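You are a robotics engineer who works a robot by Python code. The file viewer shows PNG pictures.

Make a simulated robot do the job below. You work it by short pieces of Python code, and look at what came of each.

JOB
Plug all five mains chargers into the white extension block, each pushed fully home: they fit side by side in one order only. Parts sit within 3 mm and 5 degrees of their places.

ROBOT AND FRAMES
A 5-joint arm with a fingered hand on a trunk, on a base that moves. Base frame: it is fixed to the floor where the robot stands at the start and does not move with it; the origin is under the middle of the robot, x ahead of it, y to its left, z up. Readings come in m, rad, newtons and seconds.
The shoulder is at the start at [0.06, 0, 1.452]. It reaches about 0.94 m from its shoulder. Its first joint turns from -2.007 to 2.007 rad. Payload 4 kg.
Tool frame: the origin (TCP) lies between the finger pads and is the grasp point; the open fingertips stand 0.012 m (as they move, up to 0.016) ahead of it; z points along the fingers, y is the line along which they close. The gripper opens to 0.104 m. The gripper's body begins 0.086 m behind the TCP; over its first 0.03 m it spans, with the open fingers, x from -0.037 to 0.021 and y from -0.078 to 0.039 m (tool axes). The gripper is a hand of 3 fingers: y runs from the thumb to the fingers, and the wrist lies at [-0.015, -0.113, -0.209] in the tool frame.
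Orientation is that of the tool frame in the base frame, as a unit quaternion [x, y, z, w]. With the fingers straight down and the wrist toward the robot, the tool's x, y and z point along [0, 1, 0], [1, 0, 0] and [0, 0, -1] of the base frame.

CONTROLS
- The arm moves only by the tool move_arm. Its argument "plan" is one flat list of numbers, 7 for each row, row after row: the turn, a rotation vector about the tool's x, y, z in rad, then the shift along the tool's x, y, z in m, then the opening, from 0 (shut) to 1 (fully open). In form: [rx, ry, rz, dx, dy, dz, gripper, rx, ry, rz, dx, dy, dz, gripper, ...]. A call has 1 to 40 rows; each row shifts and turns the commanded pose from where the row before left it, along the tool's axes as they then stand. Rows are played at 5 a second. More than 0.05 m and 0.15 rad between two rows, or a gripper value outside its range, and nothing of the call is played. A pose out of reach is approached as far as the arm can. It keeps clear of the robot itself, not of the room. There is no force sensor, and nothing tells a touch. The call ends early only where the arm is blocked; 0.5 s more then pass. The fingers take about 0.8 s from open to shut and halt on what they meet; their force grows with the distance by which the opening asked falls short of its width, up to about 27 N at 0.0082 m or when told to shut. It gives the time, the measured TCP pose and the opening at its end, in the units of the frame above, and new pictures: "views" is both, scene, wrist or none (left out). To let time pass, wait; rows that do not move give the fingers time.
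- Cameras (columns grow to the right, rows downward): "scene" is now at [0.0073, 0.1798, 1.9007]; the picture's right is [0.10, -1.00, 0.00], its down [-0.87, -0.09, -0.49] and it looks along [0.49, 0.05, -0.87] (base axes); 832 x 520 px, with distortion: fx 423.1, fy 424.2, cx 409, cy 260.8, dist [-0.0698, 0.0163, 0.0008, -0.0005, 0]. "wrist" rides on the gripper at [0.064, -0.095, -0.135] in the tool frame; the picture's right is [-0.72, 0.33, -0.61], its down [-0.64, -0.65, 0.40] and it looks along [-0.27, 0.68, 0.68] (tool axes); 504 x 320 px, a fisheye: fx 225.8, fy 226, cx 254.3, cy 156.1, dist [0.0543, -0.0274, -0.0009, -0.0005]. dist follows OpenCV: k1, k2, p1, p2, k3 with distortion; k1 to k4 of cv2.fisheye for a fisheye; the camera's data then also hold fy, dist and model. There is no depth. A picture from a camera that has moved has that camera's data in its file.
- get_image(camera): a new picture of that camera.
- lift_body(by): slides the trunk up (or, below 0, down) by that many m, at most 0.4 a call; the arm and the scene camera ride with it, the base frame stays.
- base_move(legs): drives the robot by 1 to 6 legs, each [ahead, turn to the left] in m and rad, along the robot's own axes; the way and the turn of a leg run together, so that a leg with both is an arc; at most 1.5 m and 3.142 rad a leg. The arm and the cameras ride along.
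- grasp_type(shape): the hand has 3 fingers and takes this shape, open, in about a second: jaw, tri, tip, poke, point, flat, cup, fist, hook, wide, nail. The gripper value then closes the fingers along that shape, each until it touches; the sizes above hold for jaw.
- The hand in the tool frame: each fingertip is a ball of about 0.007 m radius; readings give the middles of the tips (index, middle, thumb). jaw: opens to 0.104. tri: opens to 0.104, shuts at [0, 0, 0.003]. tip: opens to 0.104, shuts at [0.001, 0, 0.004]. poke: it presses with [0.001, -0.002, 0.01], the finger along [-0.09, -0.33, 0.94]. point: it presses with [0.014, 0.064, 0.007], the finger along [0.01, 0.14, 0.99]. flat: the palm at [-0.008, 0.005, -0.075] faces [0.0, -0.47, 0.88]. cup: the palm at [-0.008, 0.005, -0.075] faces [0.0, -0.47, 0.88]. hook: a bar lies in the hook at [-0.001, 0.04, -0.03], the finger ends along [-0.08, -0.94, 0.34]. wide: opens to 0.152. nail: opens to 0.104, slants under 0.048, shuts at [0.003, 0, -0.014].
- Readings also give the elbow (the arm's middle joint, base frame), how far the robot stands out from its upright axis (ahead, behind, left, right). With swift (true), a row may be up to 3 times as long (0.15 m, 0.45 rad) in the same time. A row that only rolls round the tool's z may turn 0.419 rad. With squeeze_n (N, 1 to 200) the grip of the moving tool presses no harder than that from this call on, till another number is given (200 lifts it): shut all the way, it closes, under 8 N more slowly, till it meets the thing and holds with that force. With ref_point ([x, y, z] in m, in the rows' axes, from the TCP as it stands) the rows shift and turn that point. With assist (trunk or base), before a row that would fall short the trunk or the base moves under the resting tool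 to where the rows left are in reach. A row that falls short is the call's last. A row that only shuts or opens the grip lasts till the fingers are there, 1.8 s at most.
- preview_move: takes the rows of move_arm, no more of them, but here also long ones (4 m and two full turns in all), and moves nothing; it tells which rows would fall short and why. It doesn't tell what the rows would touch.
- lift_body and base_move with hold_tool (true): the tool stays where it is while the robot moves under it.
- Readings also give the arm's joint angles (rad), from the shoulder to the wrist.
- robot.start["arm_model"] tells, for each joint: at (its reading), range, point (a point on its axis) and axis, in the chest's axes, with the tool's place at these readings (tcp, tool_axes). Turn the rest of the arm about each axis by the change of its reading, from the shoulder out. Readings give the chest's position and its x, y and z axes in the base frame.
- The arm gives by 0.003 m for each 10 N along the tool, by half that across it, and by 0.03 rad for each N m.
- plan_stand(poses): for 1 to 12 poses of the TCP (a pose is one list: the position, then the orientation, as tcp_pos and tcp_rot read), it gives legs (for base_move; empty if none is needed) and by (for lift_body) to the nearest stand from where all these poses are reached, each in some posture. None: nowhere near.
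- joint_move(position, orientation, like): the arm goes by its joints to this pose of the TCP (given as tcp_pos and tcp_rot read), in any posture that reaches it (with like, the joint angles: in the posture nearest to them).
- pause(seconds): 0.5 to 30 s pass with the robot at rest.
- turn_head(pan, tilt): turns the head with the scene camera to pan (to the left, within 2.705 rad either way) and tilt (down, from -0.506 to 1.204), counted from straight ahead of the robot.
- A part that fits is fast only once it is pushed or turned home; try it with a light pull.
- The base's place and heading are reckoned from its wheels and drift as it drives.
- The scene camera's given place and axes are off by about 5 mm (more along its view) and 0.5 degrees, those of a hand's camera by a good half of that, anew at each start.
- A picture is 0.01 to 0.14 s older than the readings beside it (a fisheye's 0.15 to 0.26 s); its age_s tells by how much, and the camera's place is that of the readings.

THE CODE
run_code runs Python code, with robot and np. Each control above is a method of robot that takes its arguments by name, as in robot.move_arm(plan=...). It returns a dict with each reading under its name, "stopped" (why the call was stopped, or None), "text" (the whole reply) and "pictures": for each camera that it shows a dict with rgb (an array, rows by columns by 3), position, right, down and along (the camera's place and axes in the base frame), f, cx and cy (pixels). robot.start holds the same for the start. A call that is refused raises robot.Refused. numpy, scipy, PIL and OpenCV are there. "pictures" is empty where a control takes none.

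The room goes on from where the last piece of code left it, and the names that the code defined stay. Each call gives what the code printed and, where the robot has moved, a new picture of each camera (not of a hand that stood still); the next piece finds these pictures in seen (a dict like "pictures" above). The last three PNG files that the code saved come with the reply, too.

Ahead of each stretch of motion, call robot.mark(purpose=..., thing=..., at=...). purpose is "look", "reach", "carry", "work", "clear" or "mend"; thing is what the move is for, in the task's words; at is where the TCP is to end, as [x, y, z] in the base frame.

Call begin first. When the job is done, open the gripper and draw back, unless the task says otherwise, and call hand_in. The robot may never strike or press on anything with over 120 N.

Request:
begin()

```text
The code runs in /workdir/runs/start0.
time: 0.0
tcp_pos: [0.2755, 0.1694, 1.0192]
tcp_rot: [0.466, 0.885, 0.001, -0.002]
gripper_width: 0.1035
shape: jaw
fingertips: [[0.0059, 0.0577, 0.0034], [-0.0107, 0.0589, 0.0042], [0.0002, -0.0601, 0.0026]]
joint angles: [-0.613, 1.19, 0.0, 2.546, 0.0, -1.241, 0.01]
elbow: [0.3302, 0.187, 1.5413]
trunk travel left (down, up): [-0.965, 0.025]
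robot x, y, heading: [0.0006, -0.0017, -0.005]
stands out: [0.413, 0.286, 0.326, 0.326]
chest position: [-0.001, -0.0, 1.4509]
chest axes: [[1.0, 0.0, 0.0], [0.0, 1.0, -0.0002], [0.0, 0.0002, 1.0]]
head pan, tilt: [0.098, 1.059]
at 0 s; pictures: scene, wrist
```

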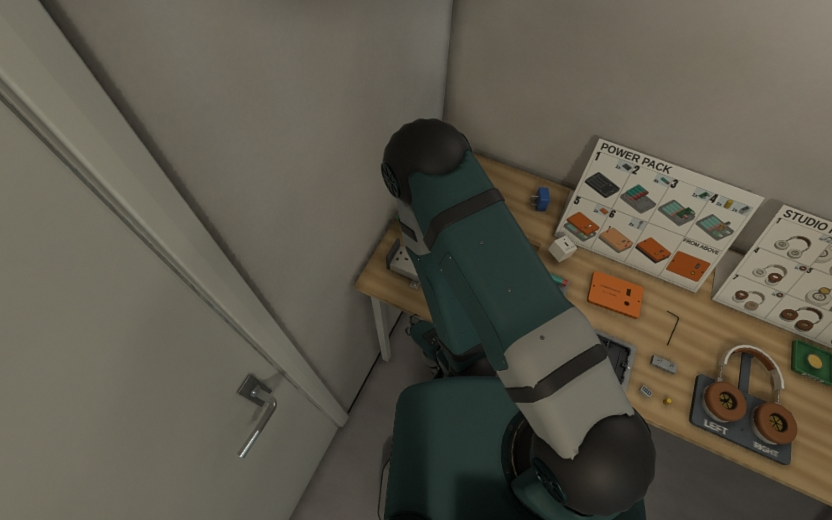

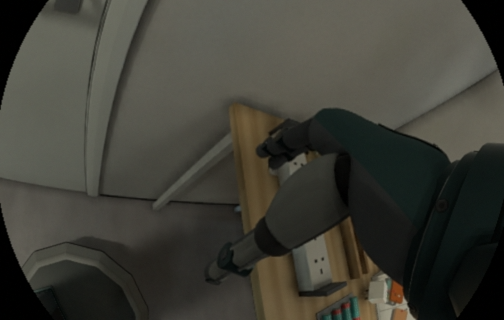

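```python
import json, cv2
from PIL import Image
s=robot.start
for k,v in s.items():
    if k=='pictures':
        for c,p in v.items():
            print(c,{kk:(vv if kk!='rgb' else vv.shape) for kk,vv in p.items()})
    else: print(k,':',v)
im=s['pictures']['scene']['rgb']
Image.fromarray(im[100:420,340:700]).resize((1080,960),Image.BICUBIC).save('a.png')
im=s['pictures']['wrist']['rgb']
Image.fromarray(im).resize((1512,960),Image.BICUBIC).save('b.png')
```

```text
stopped : None
text : time: 0.0
tcp_pos: [0.2755, 0.1694, 1.0192]
tcp_rot: [0.466, 0.885, 0.001, -0.002]
gripper_width: 0.1035
shape: jaw
fingertips: [[0.0059, 0.0577, 0.0034], [-0.0107, 0.0589, 0.0042], [0.0002, -0.0601, 0.0026]]
joint angles: [-0.613, 1.19, 0.0, 2.546, 0.0, -1.241, 0.01]
elbow: [0.3302, 0.187, 1.5413]
trunk travel left (down, up): [-0.965, 0.025]
robot x, y, heading: [0.0006, -0.0017, -0.005]
stands out: [0.413, 0.286, 0.326, 0.326]
chest position: [-0.001, -0.0, 1.4509]
chest axes: [[1.0, 0.0, 0.0], [0.0, 1.0, -0.0002], [0.0, 0.0002, 1.0]]
head pan, tilt: [0.098, 1.059]
time : 0.0
tcp_pos : [0.2755, 0.1694, 1.0192]
tcp_rot : [0.466, 0.885, 0.001, -0.002]
gripper_width : 0.1035
shape : jaw
fingertips : [[0.0059, 0.0577, 0.0034], [-0.0107, 0.0589, 0.0042], [0.0002, -0.0601, 0.0026]]
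joint angles : [-0.613, 1.19, 0.0, 2.546, 0.0, -1.241, 0.01]
elbow : [0.3302, 0.187, 1.5413]
trunk travel left (down, up) : [-0.965, 0.025]
robot x, y, heading : [0.0006, -0.0017, -0.005]
stands out : [0.413, 0.286, 0.326, 0.326]
chest position : [-0.001, -0.0, 1.4509]
chest axes : [[1.0, 0.0, 0.0], [0.0, 1.0, -0.0002], [0.0, 0.0002, 1.0]]
head pan, tilt : [0.098, 1.059]
scene {'position': array([0.0073, 0.1798, 1.9007]), 'right': array([ 9.840e-02, -9.951e-01,  2.000e-04]), 'down': array([-0.8676, -0.0859, -0.4898]), 'along': array([ 0.4874,  0.048 , -0.8719]), 'f': 423.1, 'cx': 409.0, 'cy': 260.8, 'fy': 424.2, 'dist': array([-0.0698,  0.0163,  0.0008, -0.0005,  0.    ]), 'model': 'radial', 'age_s': 0.032, 'rgb': (520, 832, 3)}
wrist {'position': array([0.1616, 0.1696, 1.1536]), 'right': array([ 0.679 , -0.4086,  0.6099]), 'down': array([-0.1735, -0.8966, -0.4076]), 'along': array([ 0.7134,  0.1709, -0.6796]), 'f': 225.8, 'cx': 254.3, 'cy': 156.1, 'fy': 226.0, 'dist': array([ 0.0543, -0.0274, -0.0009, -0.0005]), 'model': 'fisheye', 'age_s': 0.193, 'rgb': (320, 504, 3)}
arm_model : {'at': [-0.61191, 1.18979, 0.0, 2.54713, 0.0, -1.24093, 0.00995], 'range': [[-1.95477, 1.95477], [-0.31416, 2.70526], [0.0, 0.0], [0.03491, 2.56563], [0.0, 0.0], [-2.00713, 2.00713], [-3.00197, 3.00197]], 'point': [[0.06, -0.0002, -0.0999], [0.06, -0.0002, 0.0001], [0.1373, 0.0541, 0.0379], [0.3292, 0.1887, 0.0916], [0.3025, 0.1699, -0.0233], [0.1918, 0.0923, -0.223], [0.2263, 0.1165, -0.2789]], 'axis': [[0.0, 0.0002, -1.0], [-0.5744, 0.8185, 0.0001], [0.0, 0.0, 0.0], [-0.5744, 0.8185, 0.0001], [0.0, 0.0, 0.0], [-0.5744, 0.8185, 0.0001], [0.4926, 0.3458, -0.7986]], 'slides': [False, False, False, False, False, False, False], 'tcp': [0.2759, 0.1702, -0.4321], 'tool_axes': [[-0.5679, 0.823, 0.0061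], [0.8231, 0.568, 0.0], [-0.0034, 0.005, -1.0]]}
at 0 s; pictures: a.png, b.png
```

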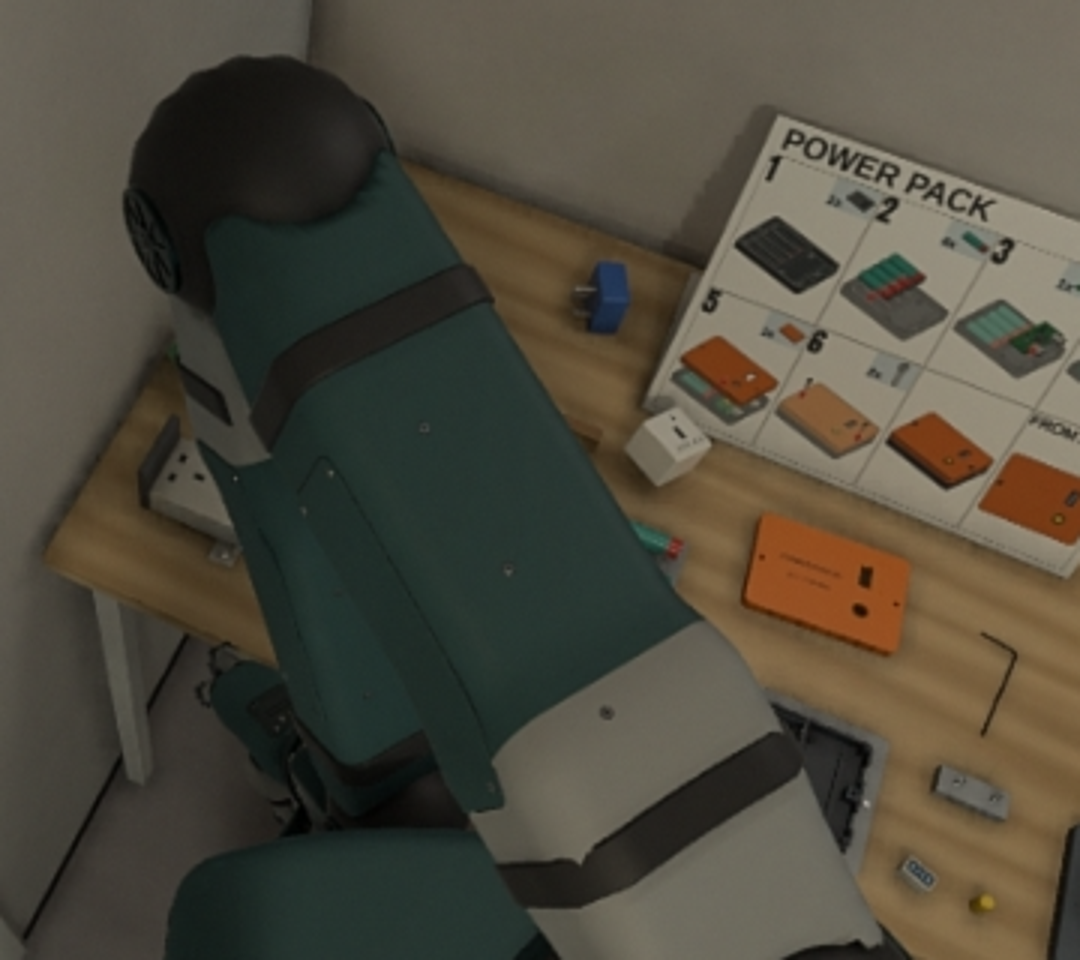

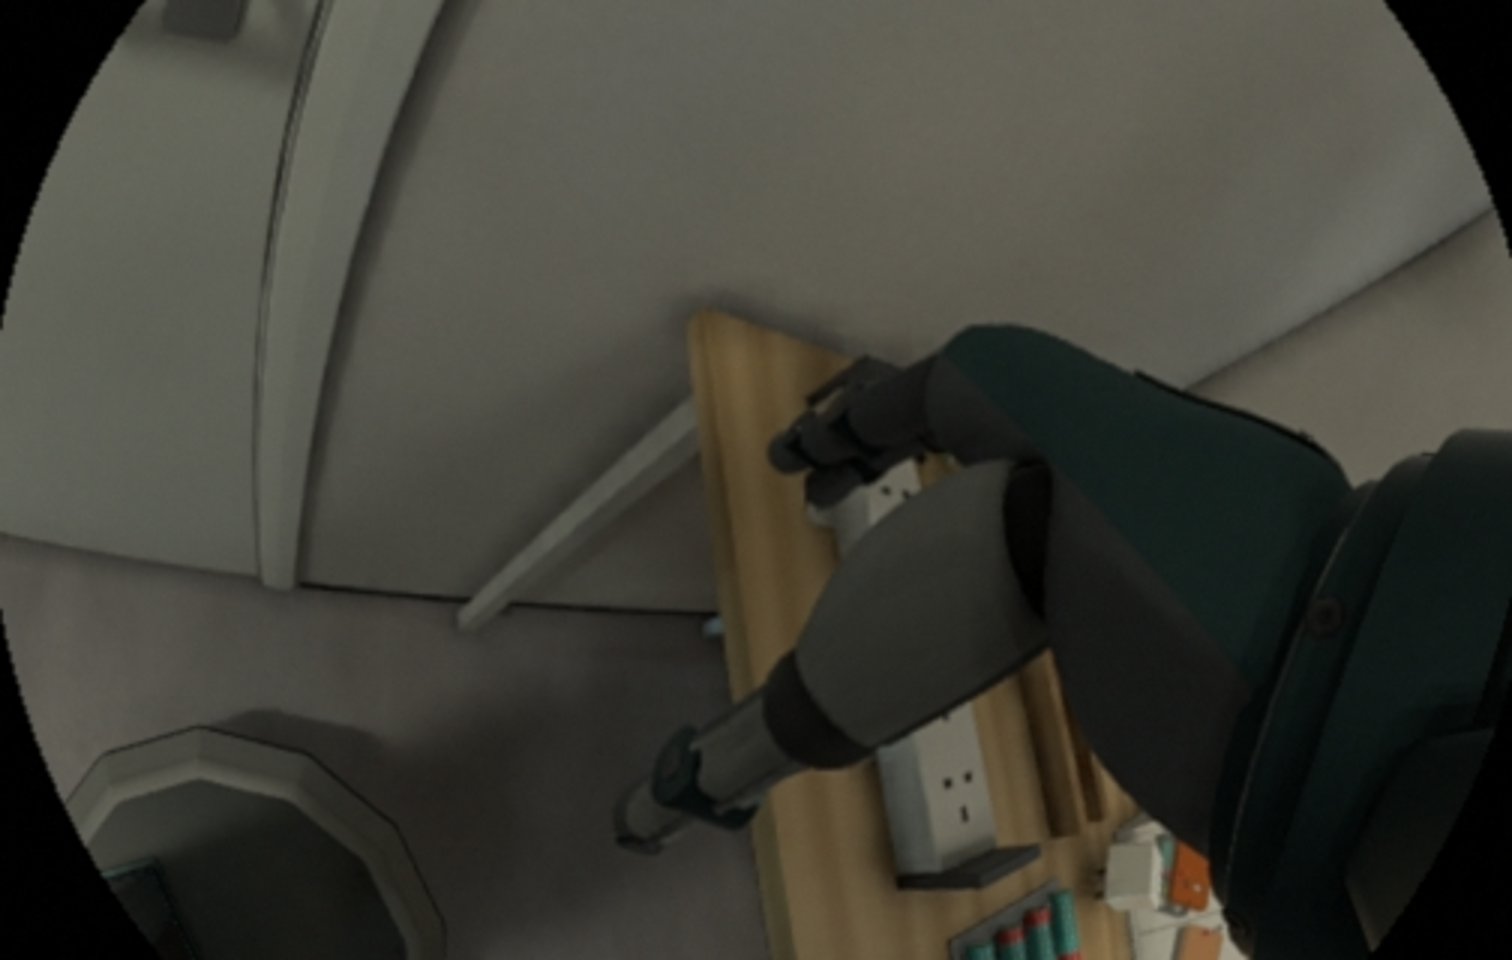

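```python
from scipy.spatial.transform import Rotation as Rot
from scipy.optimize import least_squares
np.set_printoptions(precision=4,suppress=True,linewidth=160)
def camR(c): 
    R=np.array([c['right'],c['down'],c['along']],float).T
    u,_,vt=np.linalg.svd(R); return u@vt
def Kof(c): return np.array([[c['f'],0,c['cx']],[0,c['fy'],c['cy']],[0,0,1.]])
def ray(c,uv):
    uv=np.array(uv,float).reshape(-1,1,2)
    if c['model']=='fisheye':
        x=(uv[:,0,0]-c['cx'])/c['f']; y=(uv[:,0,1]-c['cy'])/c['fy']
        td=np.hypot(x,y); k=c['dist']; t=td.copy()
        for _ in range(20):
            t=t-(t*(1+k[0]*t**2+k[1]*t**4+k[2]*t**6+k[3]*t**8)-td)/(1+3*k[0]*t**2+5*k[1]*t**4+7*k[2]*t**6+9*k[3]*t**8)
        s=np.sin(t)/np.maximum(td,1e-12)
        d=np.stack([x*s,y*s,np.cos(t)],1)
    else:
        p=cv2.undistortPointsIter(uv,Kof(c),np.array(c['dist'],float),None,None,(3,50,1e-9))[:,0]
        d=np.c_[p,np.ones(len(p))]; d/=np.linalg.norm(d,axis=1)[:,None]
    d=d@camR(c).T
    return d[0] if len(d)==1 else d
def proj(c,P):
    P=np.array(P,float); one=P.ndim==1
    Q=(P.reshape(-1,3)-c['position'])@camR(c); k=c['dist']
    if c['model']=='fisheye':
        r=np.hypot(Q[:,0],Q[:,1]); t=np.arctan2(r,Q[:,2])
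        td=t*(1+k[0]*t**2+k[1]*t**4+k[2]*t**6+k[3]*t**8)
        x=Q[:,0]*td/np.maximum(r,1e-12); y=Q[:,1]*td/np.maximum(r,1e-12)
    else:
        a=Q[:,0]/Q[:,2]; b=Q[:,1]/Q[:,2]; r2=a*a+b*b; g=1+k[0]*r2+k[1]*r2**2+k[4]*r2**3
        x=a*g+2*k[2]*a*b+k[3]*(r2+2*a*a); y=b*g+k[2]*(r2+2*b*b)+2*k[3]*a*b
    o=np.stack([x*c['f']+c['cx'],y*c['fy']+c['cy']],1)
    return o[0] if one else o
def onz(c,uv,z):
    d=ray(c,uv); p=np.array(c['position'])
    if d.ndim==1: return p+d*(z-p[2])/d[2]
    return p+d*((z-p[2])/d[:,2])[:,None]
def tri(obs):
    A=np.zeros((3,3));b=np.zeros(3)
    for c,uv in obs:
        d=ray(c,uv);M=np.eye(3)-np.outer(d,d);A+=M;b+=M@c['position']
    X=np.linalg.solve(A,b)
    return X,[np.round(proj(c,X)-uv,1) for c,uv in obs]
S0=s['pictures']['scene'];W0=s['pictures']['wrist']
print(tri([(S0,(355.3,285)),(W0,(235,103))]))
print(tri([(S0,(386,360)),(W0,(155,208))]))
AM=s['arm_model']
JI=[0,1,3,5,6]
def fk(q,chest=np.array([-0.001,0,1.4509]),CR=np.eye(3)):
    p=np.array(AM['tcp']);R=np.array(AM['tool_axes']).T
    u,_,vt=np.linalg.svd(R);R=u@vt
    pts={}
    for j in [6,5,3,1,0]:
        a=np.array(AM['axis'][j]);a/=np.linalg.norm(a);o=np.array(AM['point'][j])
        Q=Rot.from_rotvec(a*(q[j]-AM['at'][j])).as_matrix()
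        p=o+Q@(p-o);R=Q@R
        for k in pts: pts[k]=o+Q@(pts[k]-o)
        pts[j]=o
    return chest+CR@p,CR@R,{k:chest+CR@v for k,v in pts.items()}
print(fk(s['joint angles']))
```

```text
(array([0.5111, 0.3808, 0.8346]), [array([-0.1,  0. ]), array([0.1, 0. ])])
(array([ 0.6071,  0.3543, -0.2173]), [array([ 0.4, -0.4]), array([-0.4, -0.2])])
(array([0.2751, 0.1707, 1.0187]), array([[-0.5688,  0.8225, -0.0026],
       [ 0.8224,  0.5688,  0.0056],
       [ 0.0061,  0.001 , -1.    ]]), {6: array([0.2255, 0.1169, 1.1718]), 5: array([0.191 , 0.0926, 1.2277]), 3: array([0.328 , 0.189 , 1.5424]), 1: array([ 0.059 , -0.0002,  1.451 ]), 0: array([ 0.059 , -0.0002,  1.351 ])})
at 0 s; pictures: none, as the robot has not moved
```

```python
zt=0.83
for n,uv in dict(corner=(355.3,285),frontR=(832,505),front2=(640,417),backL=(476,153),back2=(570,188),blue=(542,203),white=(562,253),blockL=(392,266),orange=(615,295),head=(745,415)).items():
    print(n,onz(S0,uv,zt))
for n,uv in dict(corner=(235,103),blockR1=(300,294),blockR2=(340,284),white=(378,292),edge=(257,319)).items():
    print(n,onz(W0,uv,zt))
print('wall/floor',onz(S0,(347,412),0),onz(S0,(378,365),0),onz(S0,(290,519),0),onz(W0,(100,194),0),onz(W0,(230,204),0))
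```

```text
corner [0.5134 0.3815 0.83  ]
frontR [ 0.0601 -0.8001  0.83  ]
front2 [ 0.2242 -0.3712  0.83  ]
backL [1.0474 0.0526 0.83  ]
back2 [ 0.9279 -0.2567  0.83  ]
blue [ 0.8564 -0.1607  0.83  ]
white [ 0.677  -0.2096  0.83  ]
blockL [0.584  0.2858 0.83  ]
orange [ 0.5535 -0.351   0.83  ]
head [ 0.2491 -0.6445  0.83  ]
corner [0.5161 0.384  0.83  ]
blockR1 [ 0.4565 -0.0454  0.83  ]
blockR2 [ 0.59   -0.1153  0.83  ]
white [ 0.7592 -0.2779  0.83  ]
edge [ 0.3442 -0.021   0.83  ]
wall/floor [0.2989 0.4777 0.    ] [0.5171 0.3713 0.    ] [-0.1284  0.6346  0.    ] [0.2862 0.4672 0.    ] [0.9939 0.2007 0.    ]
at 0 s; pictures: none, as the robot has not moved
```

```python
last=dict(s)
def pose(r=None):
    r=r or last
    return np.array(r['tcp_pos'],float),Rot.from_quat(r['tcp_rot']).as_matrix()
def rows_from(poses,grips,p0=None,R0=None):
    if p0 is None: p0,R0=pose()
    out=[]
    if np.isscalar(grips): grips=[grips]*len(poses)
    for (p,R),g in zip(poses,grips):
        out+=list(Rot.from_matrix(R0.T@R).as_rotvec())+list(R0.T@(p-p0))+[float(g)]
        p0,R0=p,R
    return [float(x) for x in out]
def ease(n): 
    t=np.arange(1,n+1)/n; return 0.5*(t+ (0.5-0.5*np.cos(np.pi*t)))
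q0=np.array(s['joint angles']);p0,R0=pose()
sh=np.array([0.06,0,0])
P=[]
for t in ease(10):
    Q=Rot.from_rotvec([0,0,-1.05*t]).as_matrix()
    P.append((sh+Q@(p0-sh),Q@R0))
plan=rows_from(P,1.0)
print(np.array(plan).reshape(-1,7))
pv=robot.preview_move(plan=plan);print(pv['text'])
print(P[-1][0])
```

```text
[[-0.0003  0.      0.0653 -0.0179  0.0006 -0.0001  1.    ]
 [-0.0004  0.      0.0898 -0.0246  0.0005 -0.0001  1.    ]
 [-0.0005  0.      0.1106 -0.0303  0.0003 -0.0001  1.    ]
 [-0.0006  0.      0.1257 -0.0344  0.0001 -0.0002  1.    ]
 [-0.0006  0.      0.1336 -0.0366 -0.0001 -0.0002  1.    ]
 [-0.0006  0.      0.1336 -0.0366 -0.0001 -0.0002  1.    ]
 [-0.0006  0.      0.1257 -0.0344  0.0001 -0.0002  1.    ]
 [-0.0005  0.      0.1106 -0.0303  0.0003 -0.0001  1.    ]
 [-0.0004  0.      0.0898 -0.0246  0.0005 -0.0001  1.    ]
 [-0.0003  0.      0.0653 -0.0179  0.0006 -0.0001  1.    ]]
every row is in reach
fingertips at the last pose, as now bent (base frame): [[0.37, -0.121, 1.016], [0.364, -0.137, 1.015], [0.262, -0.076, 1.017]]
[ 0.3142 -0.1026  1.0192]
at 0 s; pictures: scene, wrist
```

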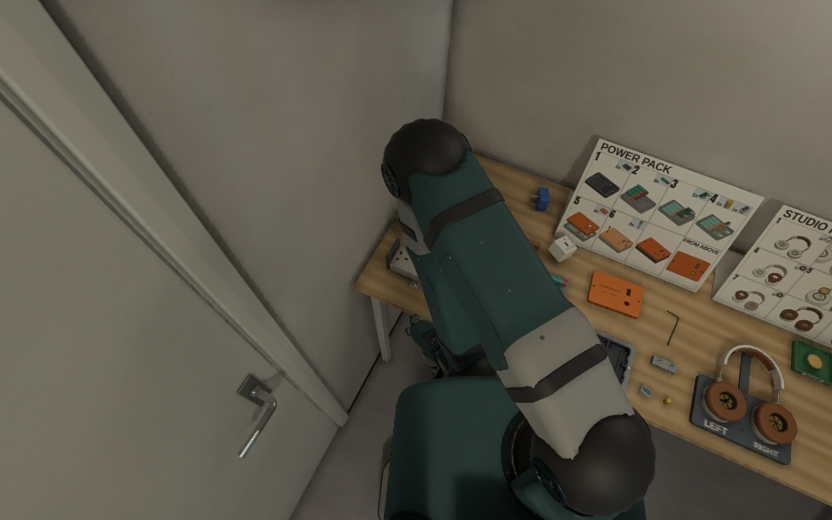

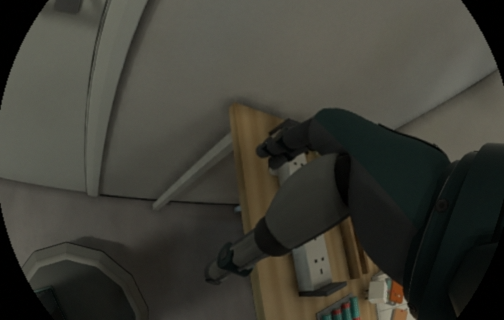

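```python
robot.mark(purpose="look",thing="extension block and chargers",at=[0.314,-0.103,1.019])
last=robot.move_arm(plan=plan,views="both");print(last['text'])
S1=last['pictures']['scene'];W1=last['pictures']['wrist']
def crop(c,box,sc,name,gamma=1.0):
    im=c['rgb'] if isinstance(c,dict) else c
    x0,y0,x1,y1=box
    a=im[y0:y1,x0:x1].astype(np.float32)/255
    a=cv2.resize(a,None,fx=sc,fy=sc,interpolation=cv2.INTER_CUBIC)
    a=np.clip(a,0,1)**gamma
    Image.fromarray((a*255).astype(np.uint8)).save(name)
crop(S1,(340,130,620,350),5,'a.png',0.8)
crop(W1,(0,0,504,320),3,'b.png',0.8)
```

```text
time: 2.5
tcp_pos: [0.3162, -0.1022, 1.0184]
tcp_rot: [0.846, 0.533, 0.003, -0.004]
gripper_width: 0.1035
shape: jaw
fingertips: [[0.0059, 0.0577, 0.0034], [-0.0107, 0.0589, 0.0042], [0.0002, -0.0601, 0.0026]]
joint angles: [0.433, 1.19, 0.0, 2.545, 0.0, -1.237, 0.017]
elbow: [0.3604, -0.1387, 1.5448]
joints allow a turn about the tool's z of: [0.0, 0.0]
trunk travel left (down, up): [-0.965, 0.025]
robot x, y, heading: [0.0006, -0.0017, -0.005]
stands out: [0.441, 0.286, 0.326, 0.326]
chest position: [0.0003, -0.0005, 1.4518]
chest axes: [[1.0, 0.0, 0.0], [0.0, 1.0, 0.0003], [0.0, -0.0003, 1.0]]
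head pan, tilt: [0.098, 1.059]
at 2 s; pictures: scene, wrist, a.png, b.png
```

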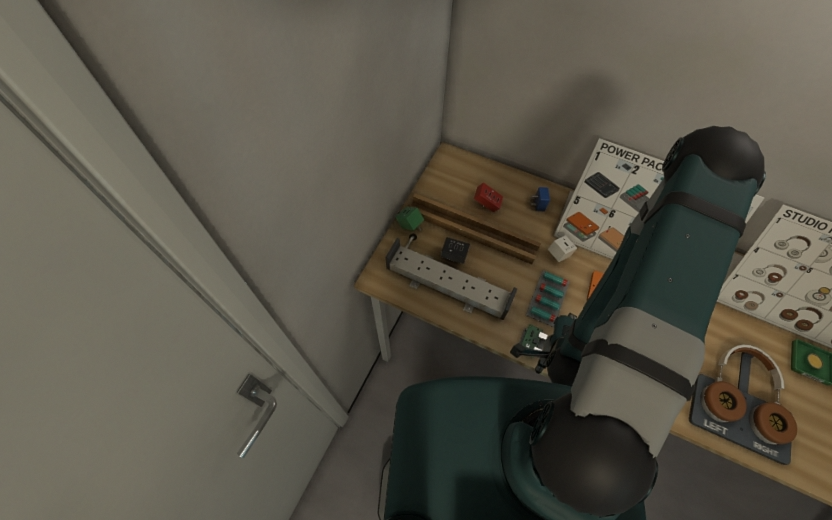

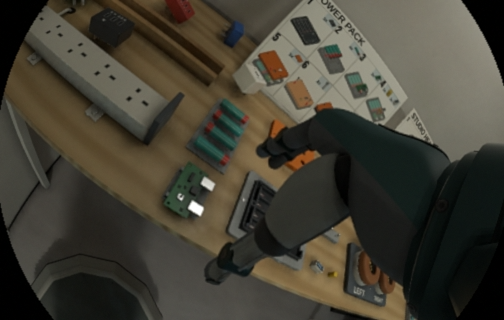

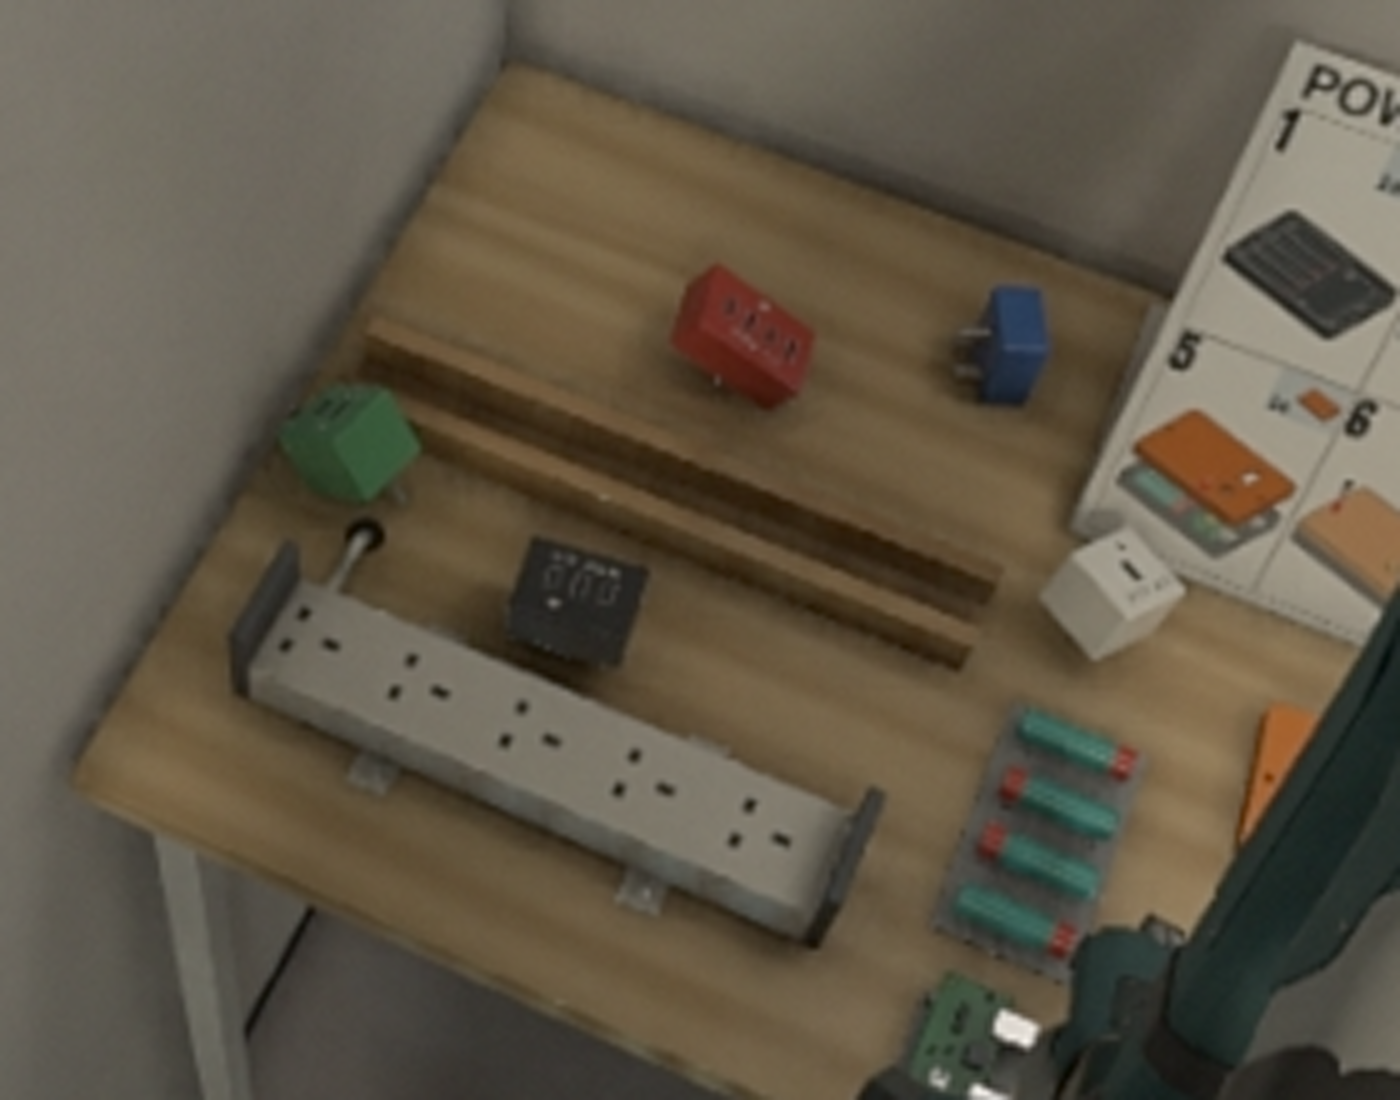

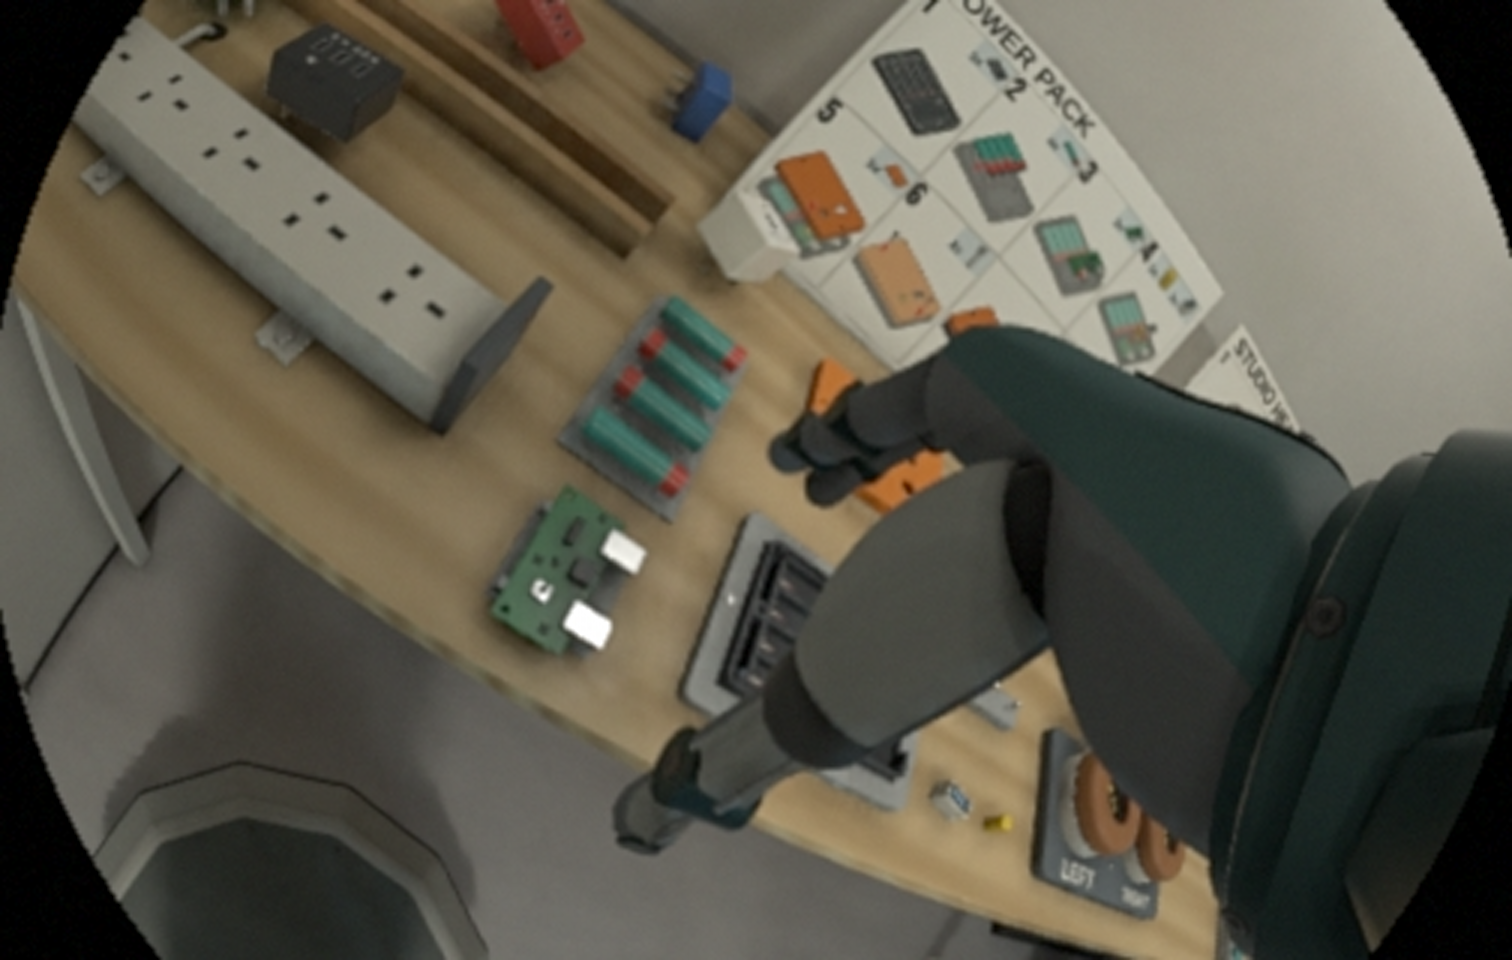

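```python
def unc(pts,org,sc): return (np.array(pts,float)+0.5)/sc-0.5+np.array(org)
def darkc(c,uv,r=2.5):
    g=c['rgb'].astype(float).mean(2); u,v=uv
    for _ in range(5):
        x0,y0=int(round(u)),int(round(v));k=int(np.ceil(r))+1
        ys,xs=np.mgrid[y0-k:y0+k+1,x0-k:x0+k+1]
        p=g[y0-k:y0+k+1,x0-k:x0+k+1]; d=np.hypot(xs-u,ys-v)
        bg=np.percentile(p[d<r+1.5],75); w=np.clip(bg-p-0.08*bg,0,None)*np.clip(r+0.5-d,0,1)
        u,v=(w*xs).sum()/w.sum(),(w*ys).sum()/w.sum()
    return np.array([u,v])
hs=unc([(303,613),(286,645),(331,645),(411,660),(394,692),(440,692),(521,707),(505,741),(552,740),(634,755),(618,790),(666,789),(749,805),(734,839),(781,839)],(340,130),5)
hs1=np.array([darkc(S1,h,2.5) for h in hs])
hw=unc([(124,57),(-1,-1),(-1,-1),(175,79),(144,96),(180,104),(240,133),(209,153),(251,163),(321,198),(291,219),(337,232),(414,271),(387,296),(435,310)],(0,0),3)
for i in range(3,15):
    w=darkc(W1,hw[i],3.5); print(i,hs1[i],w,tri([(S1,hs1[i]),(W1,w)]))
```

```text
3 [421.8301 261.6178] [57.963  25.9867] (array([0.5857, 0.2003, 0.868 ]), [array([ 0.1, -0.1]), array([-0.1,  0.1])])
4 [418.4344 268.0341] [47.8226 31.6696] (array([0.5638, 0.2082, 0.8685]), [array([-0.1,  0.1]), array([ 0.2, -0.1])])
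5 [427.5024 267.9947] [59.7861 34.5187] (array([0.5674, 0.183 , 0.8673]), [array([ 0., -0.]), array([-0.,  0.])])
6 [443.9363 271.021 ] [79.9351 44.1415] (array([0.5639, 0.1367, 0.8649]), [array([ 0.1, -0.1]), array([-0.2,  0.1])])
7 [440.6076 277.7252] [69.6251 50.448 ] (array([0.5417, 0.1449, 0.8653]), [array([ 0., -0.]), array([-0.,  0.])])
8 [449.7732 277.6353] [83.3483 54.1872] (array([0.5457, 0.1194, 0.8636]), [array([ 0.1, -0.1]), array([-0.2,  0.1])])
9 [466.4556 280.7192] [106.7004  65.653 ] (array([0.5428, 0.0725, 0.8603]), [array([ 0.3, -0.2]), array([-0.5,  0.2])])
10 [463.2879 287.5034] [96.6826 72.8767] (array([0.5212, 0.0809, 0.8597]), [array([ 0.1, -0.1]), array([-0.2,  0.1])])
11 [472.5611 287.4058] [111.8773  77.2289] (array([0.5253, 0.0549, 0.8578]), [array([ 0.3, -0.2]), array([-0.6,  0.2])])
12 [489.4339 290.6555] [137.8299  90.0324] (array([0.5222, 0.0069, 0.8542]), [array([ 0.7, -0.3]), array([-1.3,  0.2])])
13 [486.4654 297.5788] [128.644   98.3069] (array([0.5017, 0.0151, 0.8513]), [array([ 0.4, -0.3]), array([-0.8,  0.3])])
14 [495.8566 297.5384] [144.7013 102.935 ] (array([ 0.5051, -0.0117,  0.8502]), [array([ 0.8, -0.3]), array([-1.4,  0.2])])
at 2 s; pictures: none, as the robot has not moved
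```

```python
def avg(cam,n=6):
    ims=[];c=None
    for i in range(n):
        r=robot.get_image(camera=cam);c=dict(r['pictures'][cam]);ims.append(c['rgb'].astype(np.float32))
    c['rgb']=np.mean(ims,0);c['sd']=np.std(ims,0).mean();return c
S1a=avg('scene');W1a=avg('wrist');print(S1a['sd'],W1a['sd'],S1a['position'],S1['position'])
def tiles(c,cs,h,sc,name,gamma=0.7,cols=3):
    T=[]
    for (u,v) in cs:
        im=np.pad(c['rgb'].astype(np.float32),((h,h),(h,h),(0,0)))
        u=int(u);v=int(v)
        a=im[v:v+2*h,u:u+2*h]/255
        a=cv2.resize(a,None,fx=sc,fy=sc,interpolation=cv2.INTER_LANCZOS4);T.append(np.clip(a,0,1)**gamma)
    while len(T)%cols: T.append(T[0]*0)
    M=np.vstack([np.hstack(T[i:i+cols]) for i in range(0,len(T),cols)])
    Image.fromarray((M*255).astype(np.uint8)).save(name)
tiles(S1a,[(410,218),(455,251),(488,197),(541,199),(562,249)],22,11,'a.png')
tiles(W1a,[(75,12),(112,28),(180,12),(233,34),(250,80)],28,9,'b.png')
```

```text
0.6697628 2.8134196 [0.0072 0.179  1.9008] [0.0072 0.179  1.9008]
at 2 s; pictures: a.png, b.png
```

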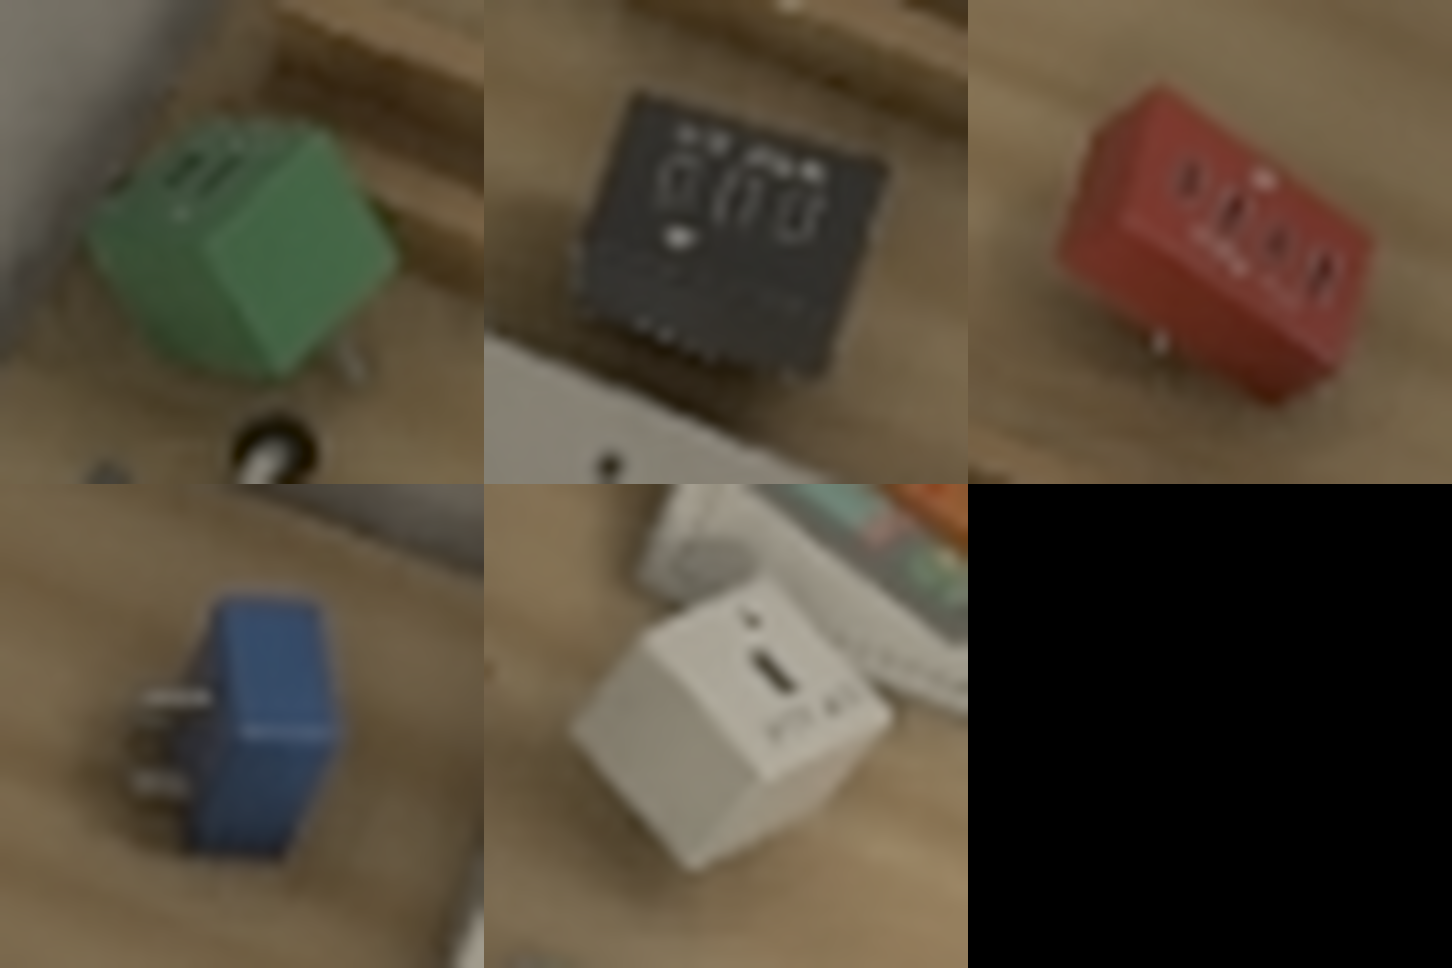

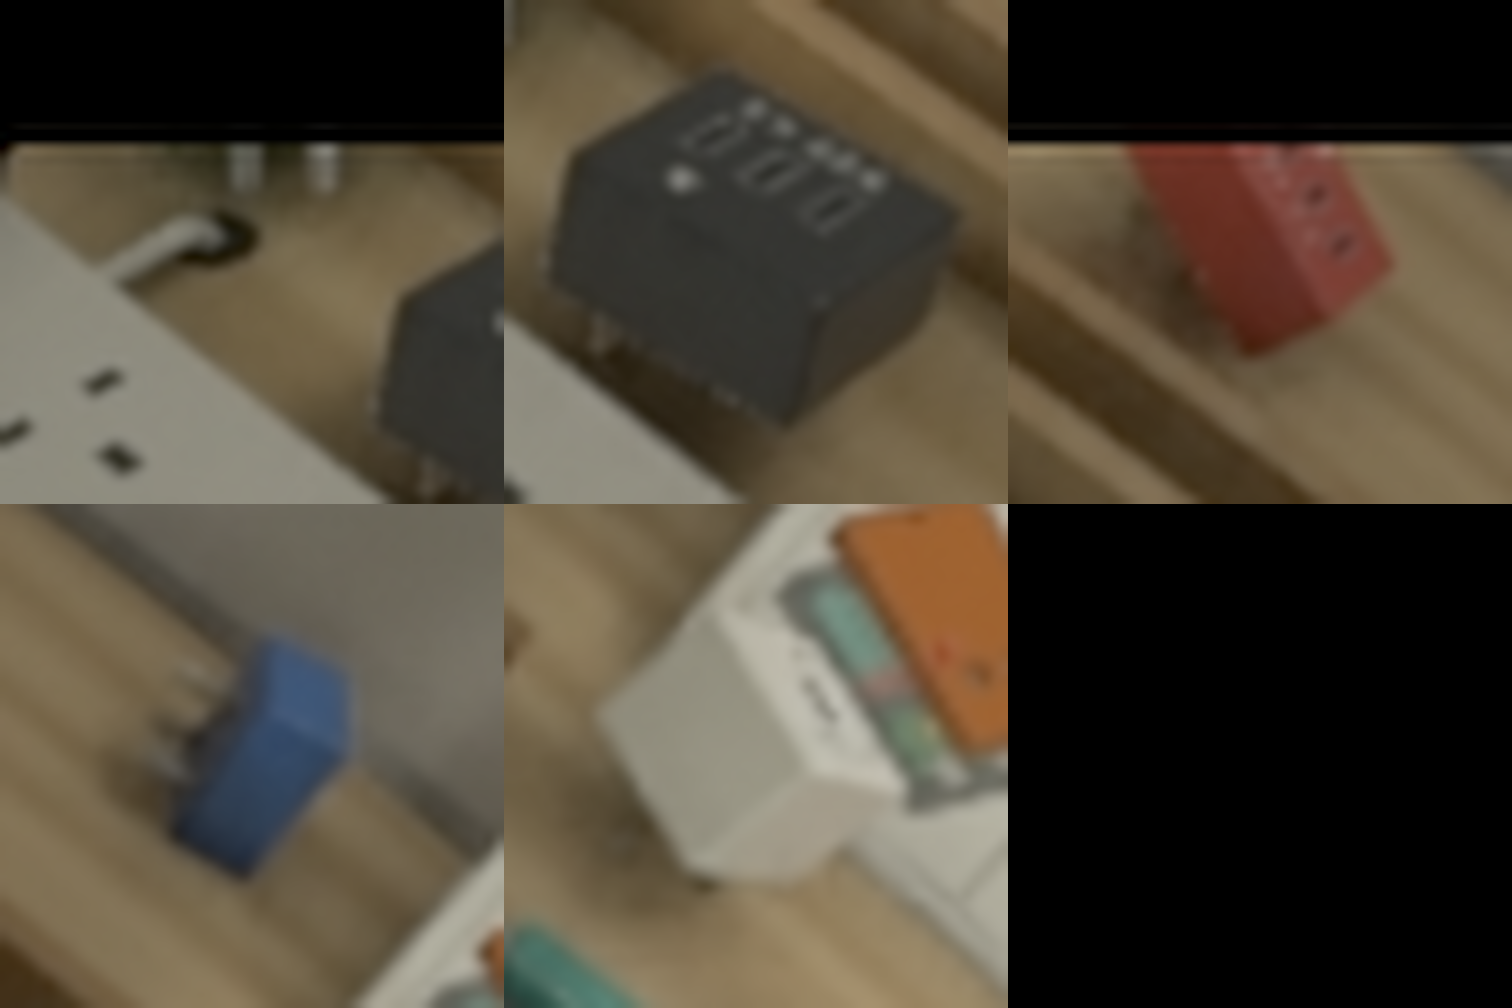

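```python
r=robot.get_image(camera='wrist');print(r['text']);print({k:v for k,v in r['pictures']['wrist'].items() if k!='rgb'})
for c,rr in ((W0,s),(W1,last),(W1a,last)):
    p,R=pose(rr);print(R.T@(c['position']-p),(R.T@camR(c)).T.ravel())
pf,Rf,_=fk(last['joint angles'],np.array(last['chest position']));p,R=pose();print(pf-p,Rot.from_matrix(R.T@Rf).as_rotvec())
hs1=np.array([darkc(S1a,h,2.5) for h in hs])
hw1={}
for i in range(3,15):
    w=darkc(W1a,hw[i],3.5);hw1[i]=w; print(i,hs1[i],w,tri([(S1a,hs1[i]),(W1a,w)]))
crop(W1a,(0,0,280,180),5,'a.png',0.8)
crop(W0,(220,90,420,320),5,'b.png',0.7)
```

```text
taken
{'position': array([ 0.2583, -0.002 ,  1.1537]), 'right': array([-0.0188, -0.7955,  0.6057]), 'down': array([-0.8644, -0.2914, -0.4096]), 'along': array([ 0.5024, -0.5313, -0.6822]), 'f': 225.8, 'cx': 254.3, 'cy': 156.1, 'fy': 226.0, 'dist': array([ 0.0543, -0.0274, -0.0009, -0.0005]), 'model': 'fisheye', 'age_s': 0.173}
[ 0.0652 -0.0938 -0.1341] [-0.7184  0.3285 -0.6132 -0.6429 -0.6503  0.4047 -0.2658  0.685   0.6784]
[ 0.0666 -0.096  -0.1343] [-0.72    0.3243 -0.6136 -0.6399 -0.6525  0.406  -0.2687  0.6849  0.6773]
[ 0.0666 -0.096  -0.1343] [-0.72    0.3243 -0.6136 -0.6399 -0.6525  0.406  -0.2687  0.6849  0.6773]
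[0.0002 0.0004 0.0007] [-0.0013  0.001   0.0001]
3 [421.8397 261.6249] [57.9726 25.9834] (array([0.5857, 0.2002, 0.868 ]), [array([ 0.1, -0.1]), array([-0.1,  0.1])])
4 [418.4221 268.0415] [47.8259 31.665 ] (array([0.5638, 0.2083, 0.8685]), [array([-0.1,  0.1]), array([ 0.1, -0.1])])
5 [427.506  267.9903] [59.7929 34.5148] (array([0.5674, 0.183 , 0.8673]), [array([ 0., -0.]), array([-0.,  0.])])
6 [443.9346 271.028 ] [79.9352 44.1406] (array([0.5639, 0.1367, 0.8649]), [array([ 0.1, -0.1]), array([-0.2,  0.1])])
7 [440.5965 277.7318] [69.6309 50.457 ] (array([0.5418, 0.1449, 0.8652]), [array([ 0., -0.]), array([-0.,  0.])])
8 [449.7729 277.6425] [83.3407 54.1875] (array([0.5457, 0.1194, 0.8636]), [array([ 0.1, -0.1]), array([-0.2,  0.1])])
9 [466.444  280.7336] [106.7071  65.6567] (array([0.5427, 0.0725, 0.8603]), [array([ 0.3, -0.2]), array([-0.6,  0.2])])
10 [463.3039 287.5045] [96.6754 72.872 ] (array([0.5211, 0.0808, 0.8598]), [array([ 0.1, -0.1]), array([-0.2,  0.1])])
11 [472.5553 287.3948] [111.8839  77.2261] (array([0.5254, 0.0549, 0.8577]), [array([ 0.3, -0.2]), array([-0.6,  0.2])])
12 [489.4257 290.665 ] [137.822  90.044] (array([0.5222, 0.0069, 0.8542]), [array([ 0.7, -0.3]), array([-1.3,  0.2])])
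13 [486.4731 297.5853] [128.6445  98.3   ] (array([0.5016, 0.0151, 0.8514]), [array([ 0.4, -0.3]), array([-0.8,  0.3])])
14 [495.8543 297.5358] [144.6941 102.9289] (array([ 0.5051, -0.0116,  0.8502]), [array([ 0.8, -0.3]), array([-1.4,  0.2])])
at 2 s; pictures: a.png, b.png
```

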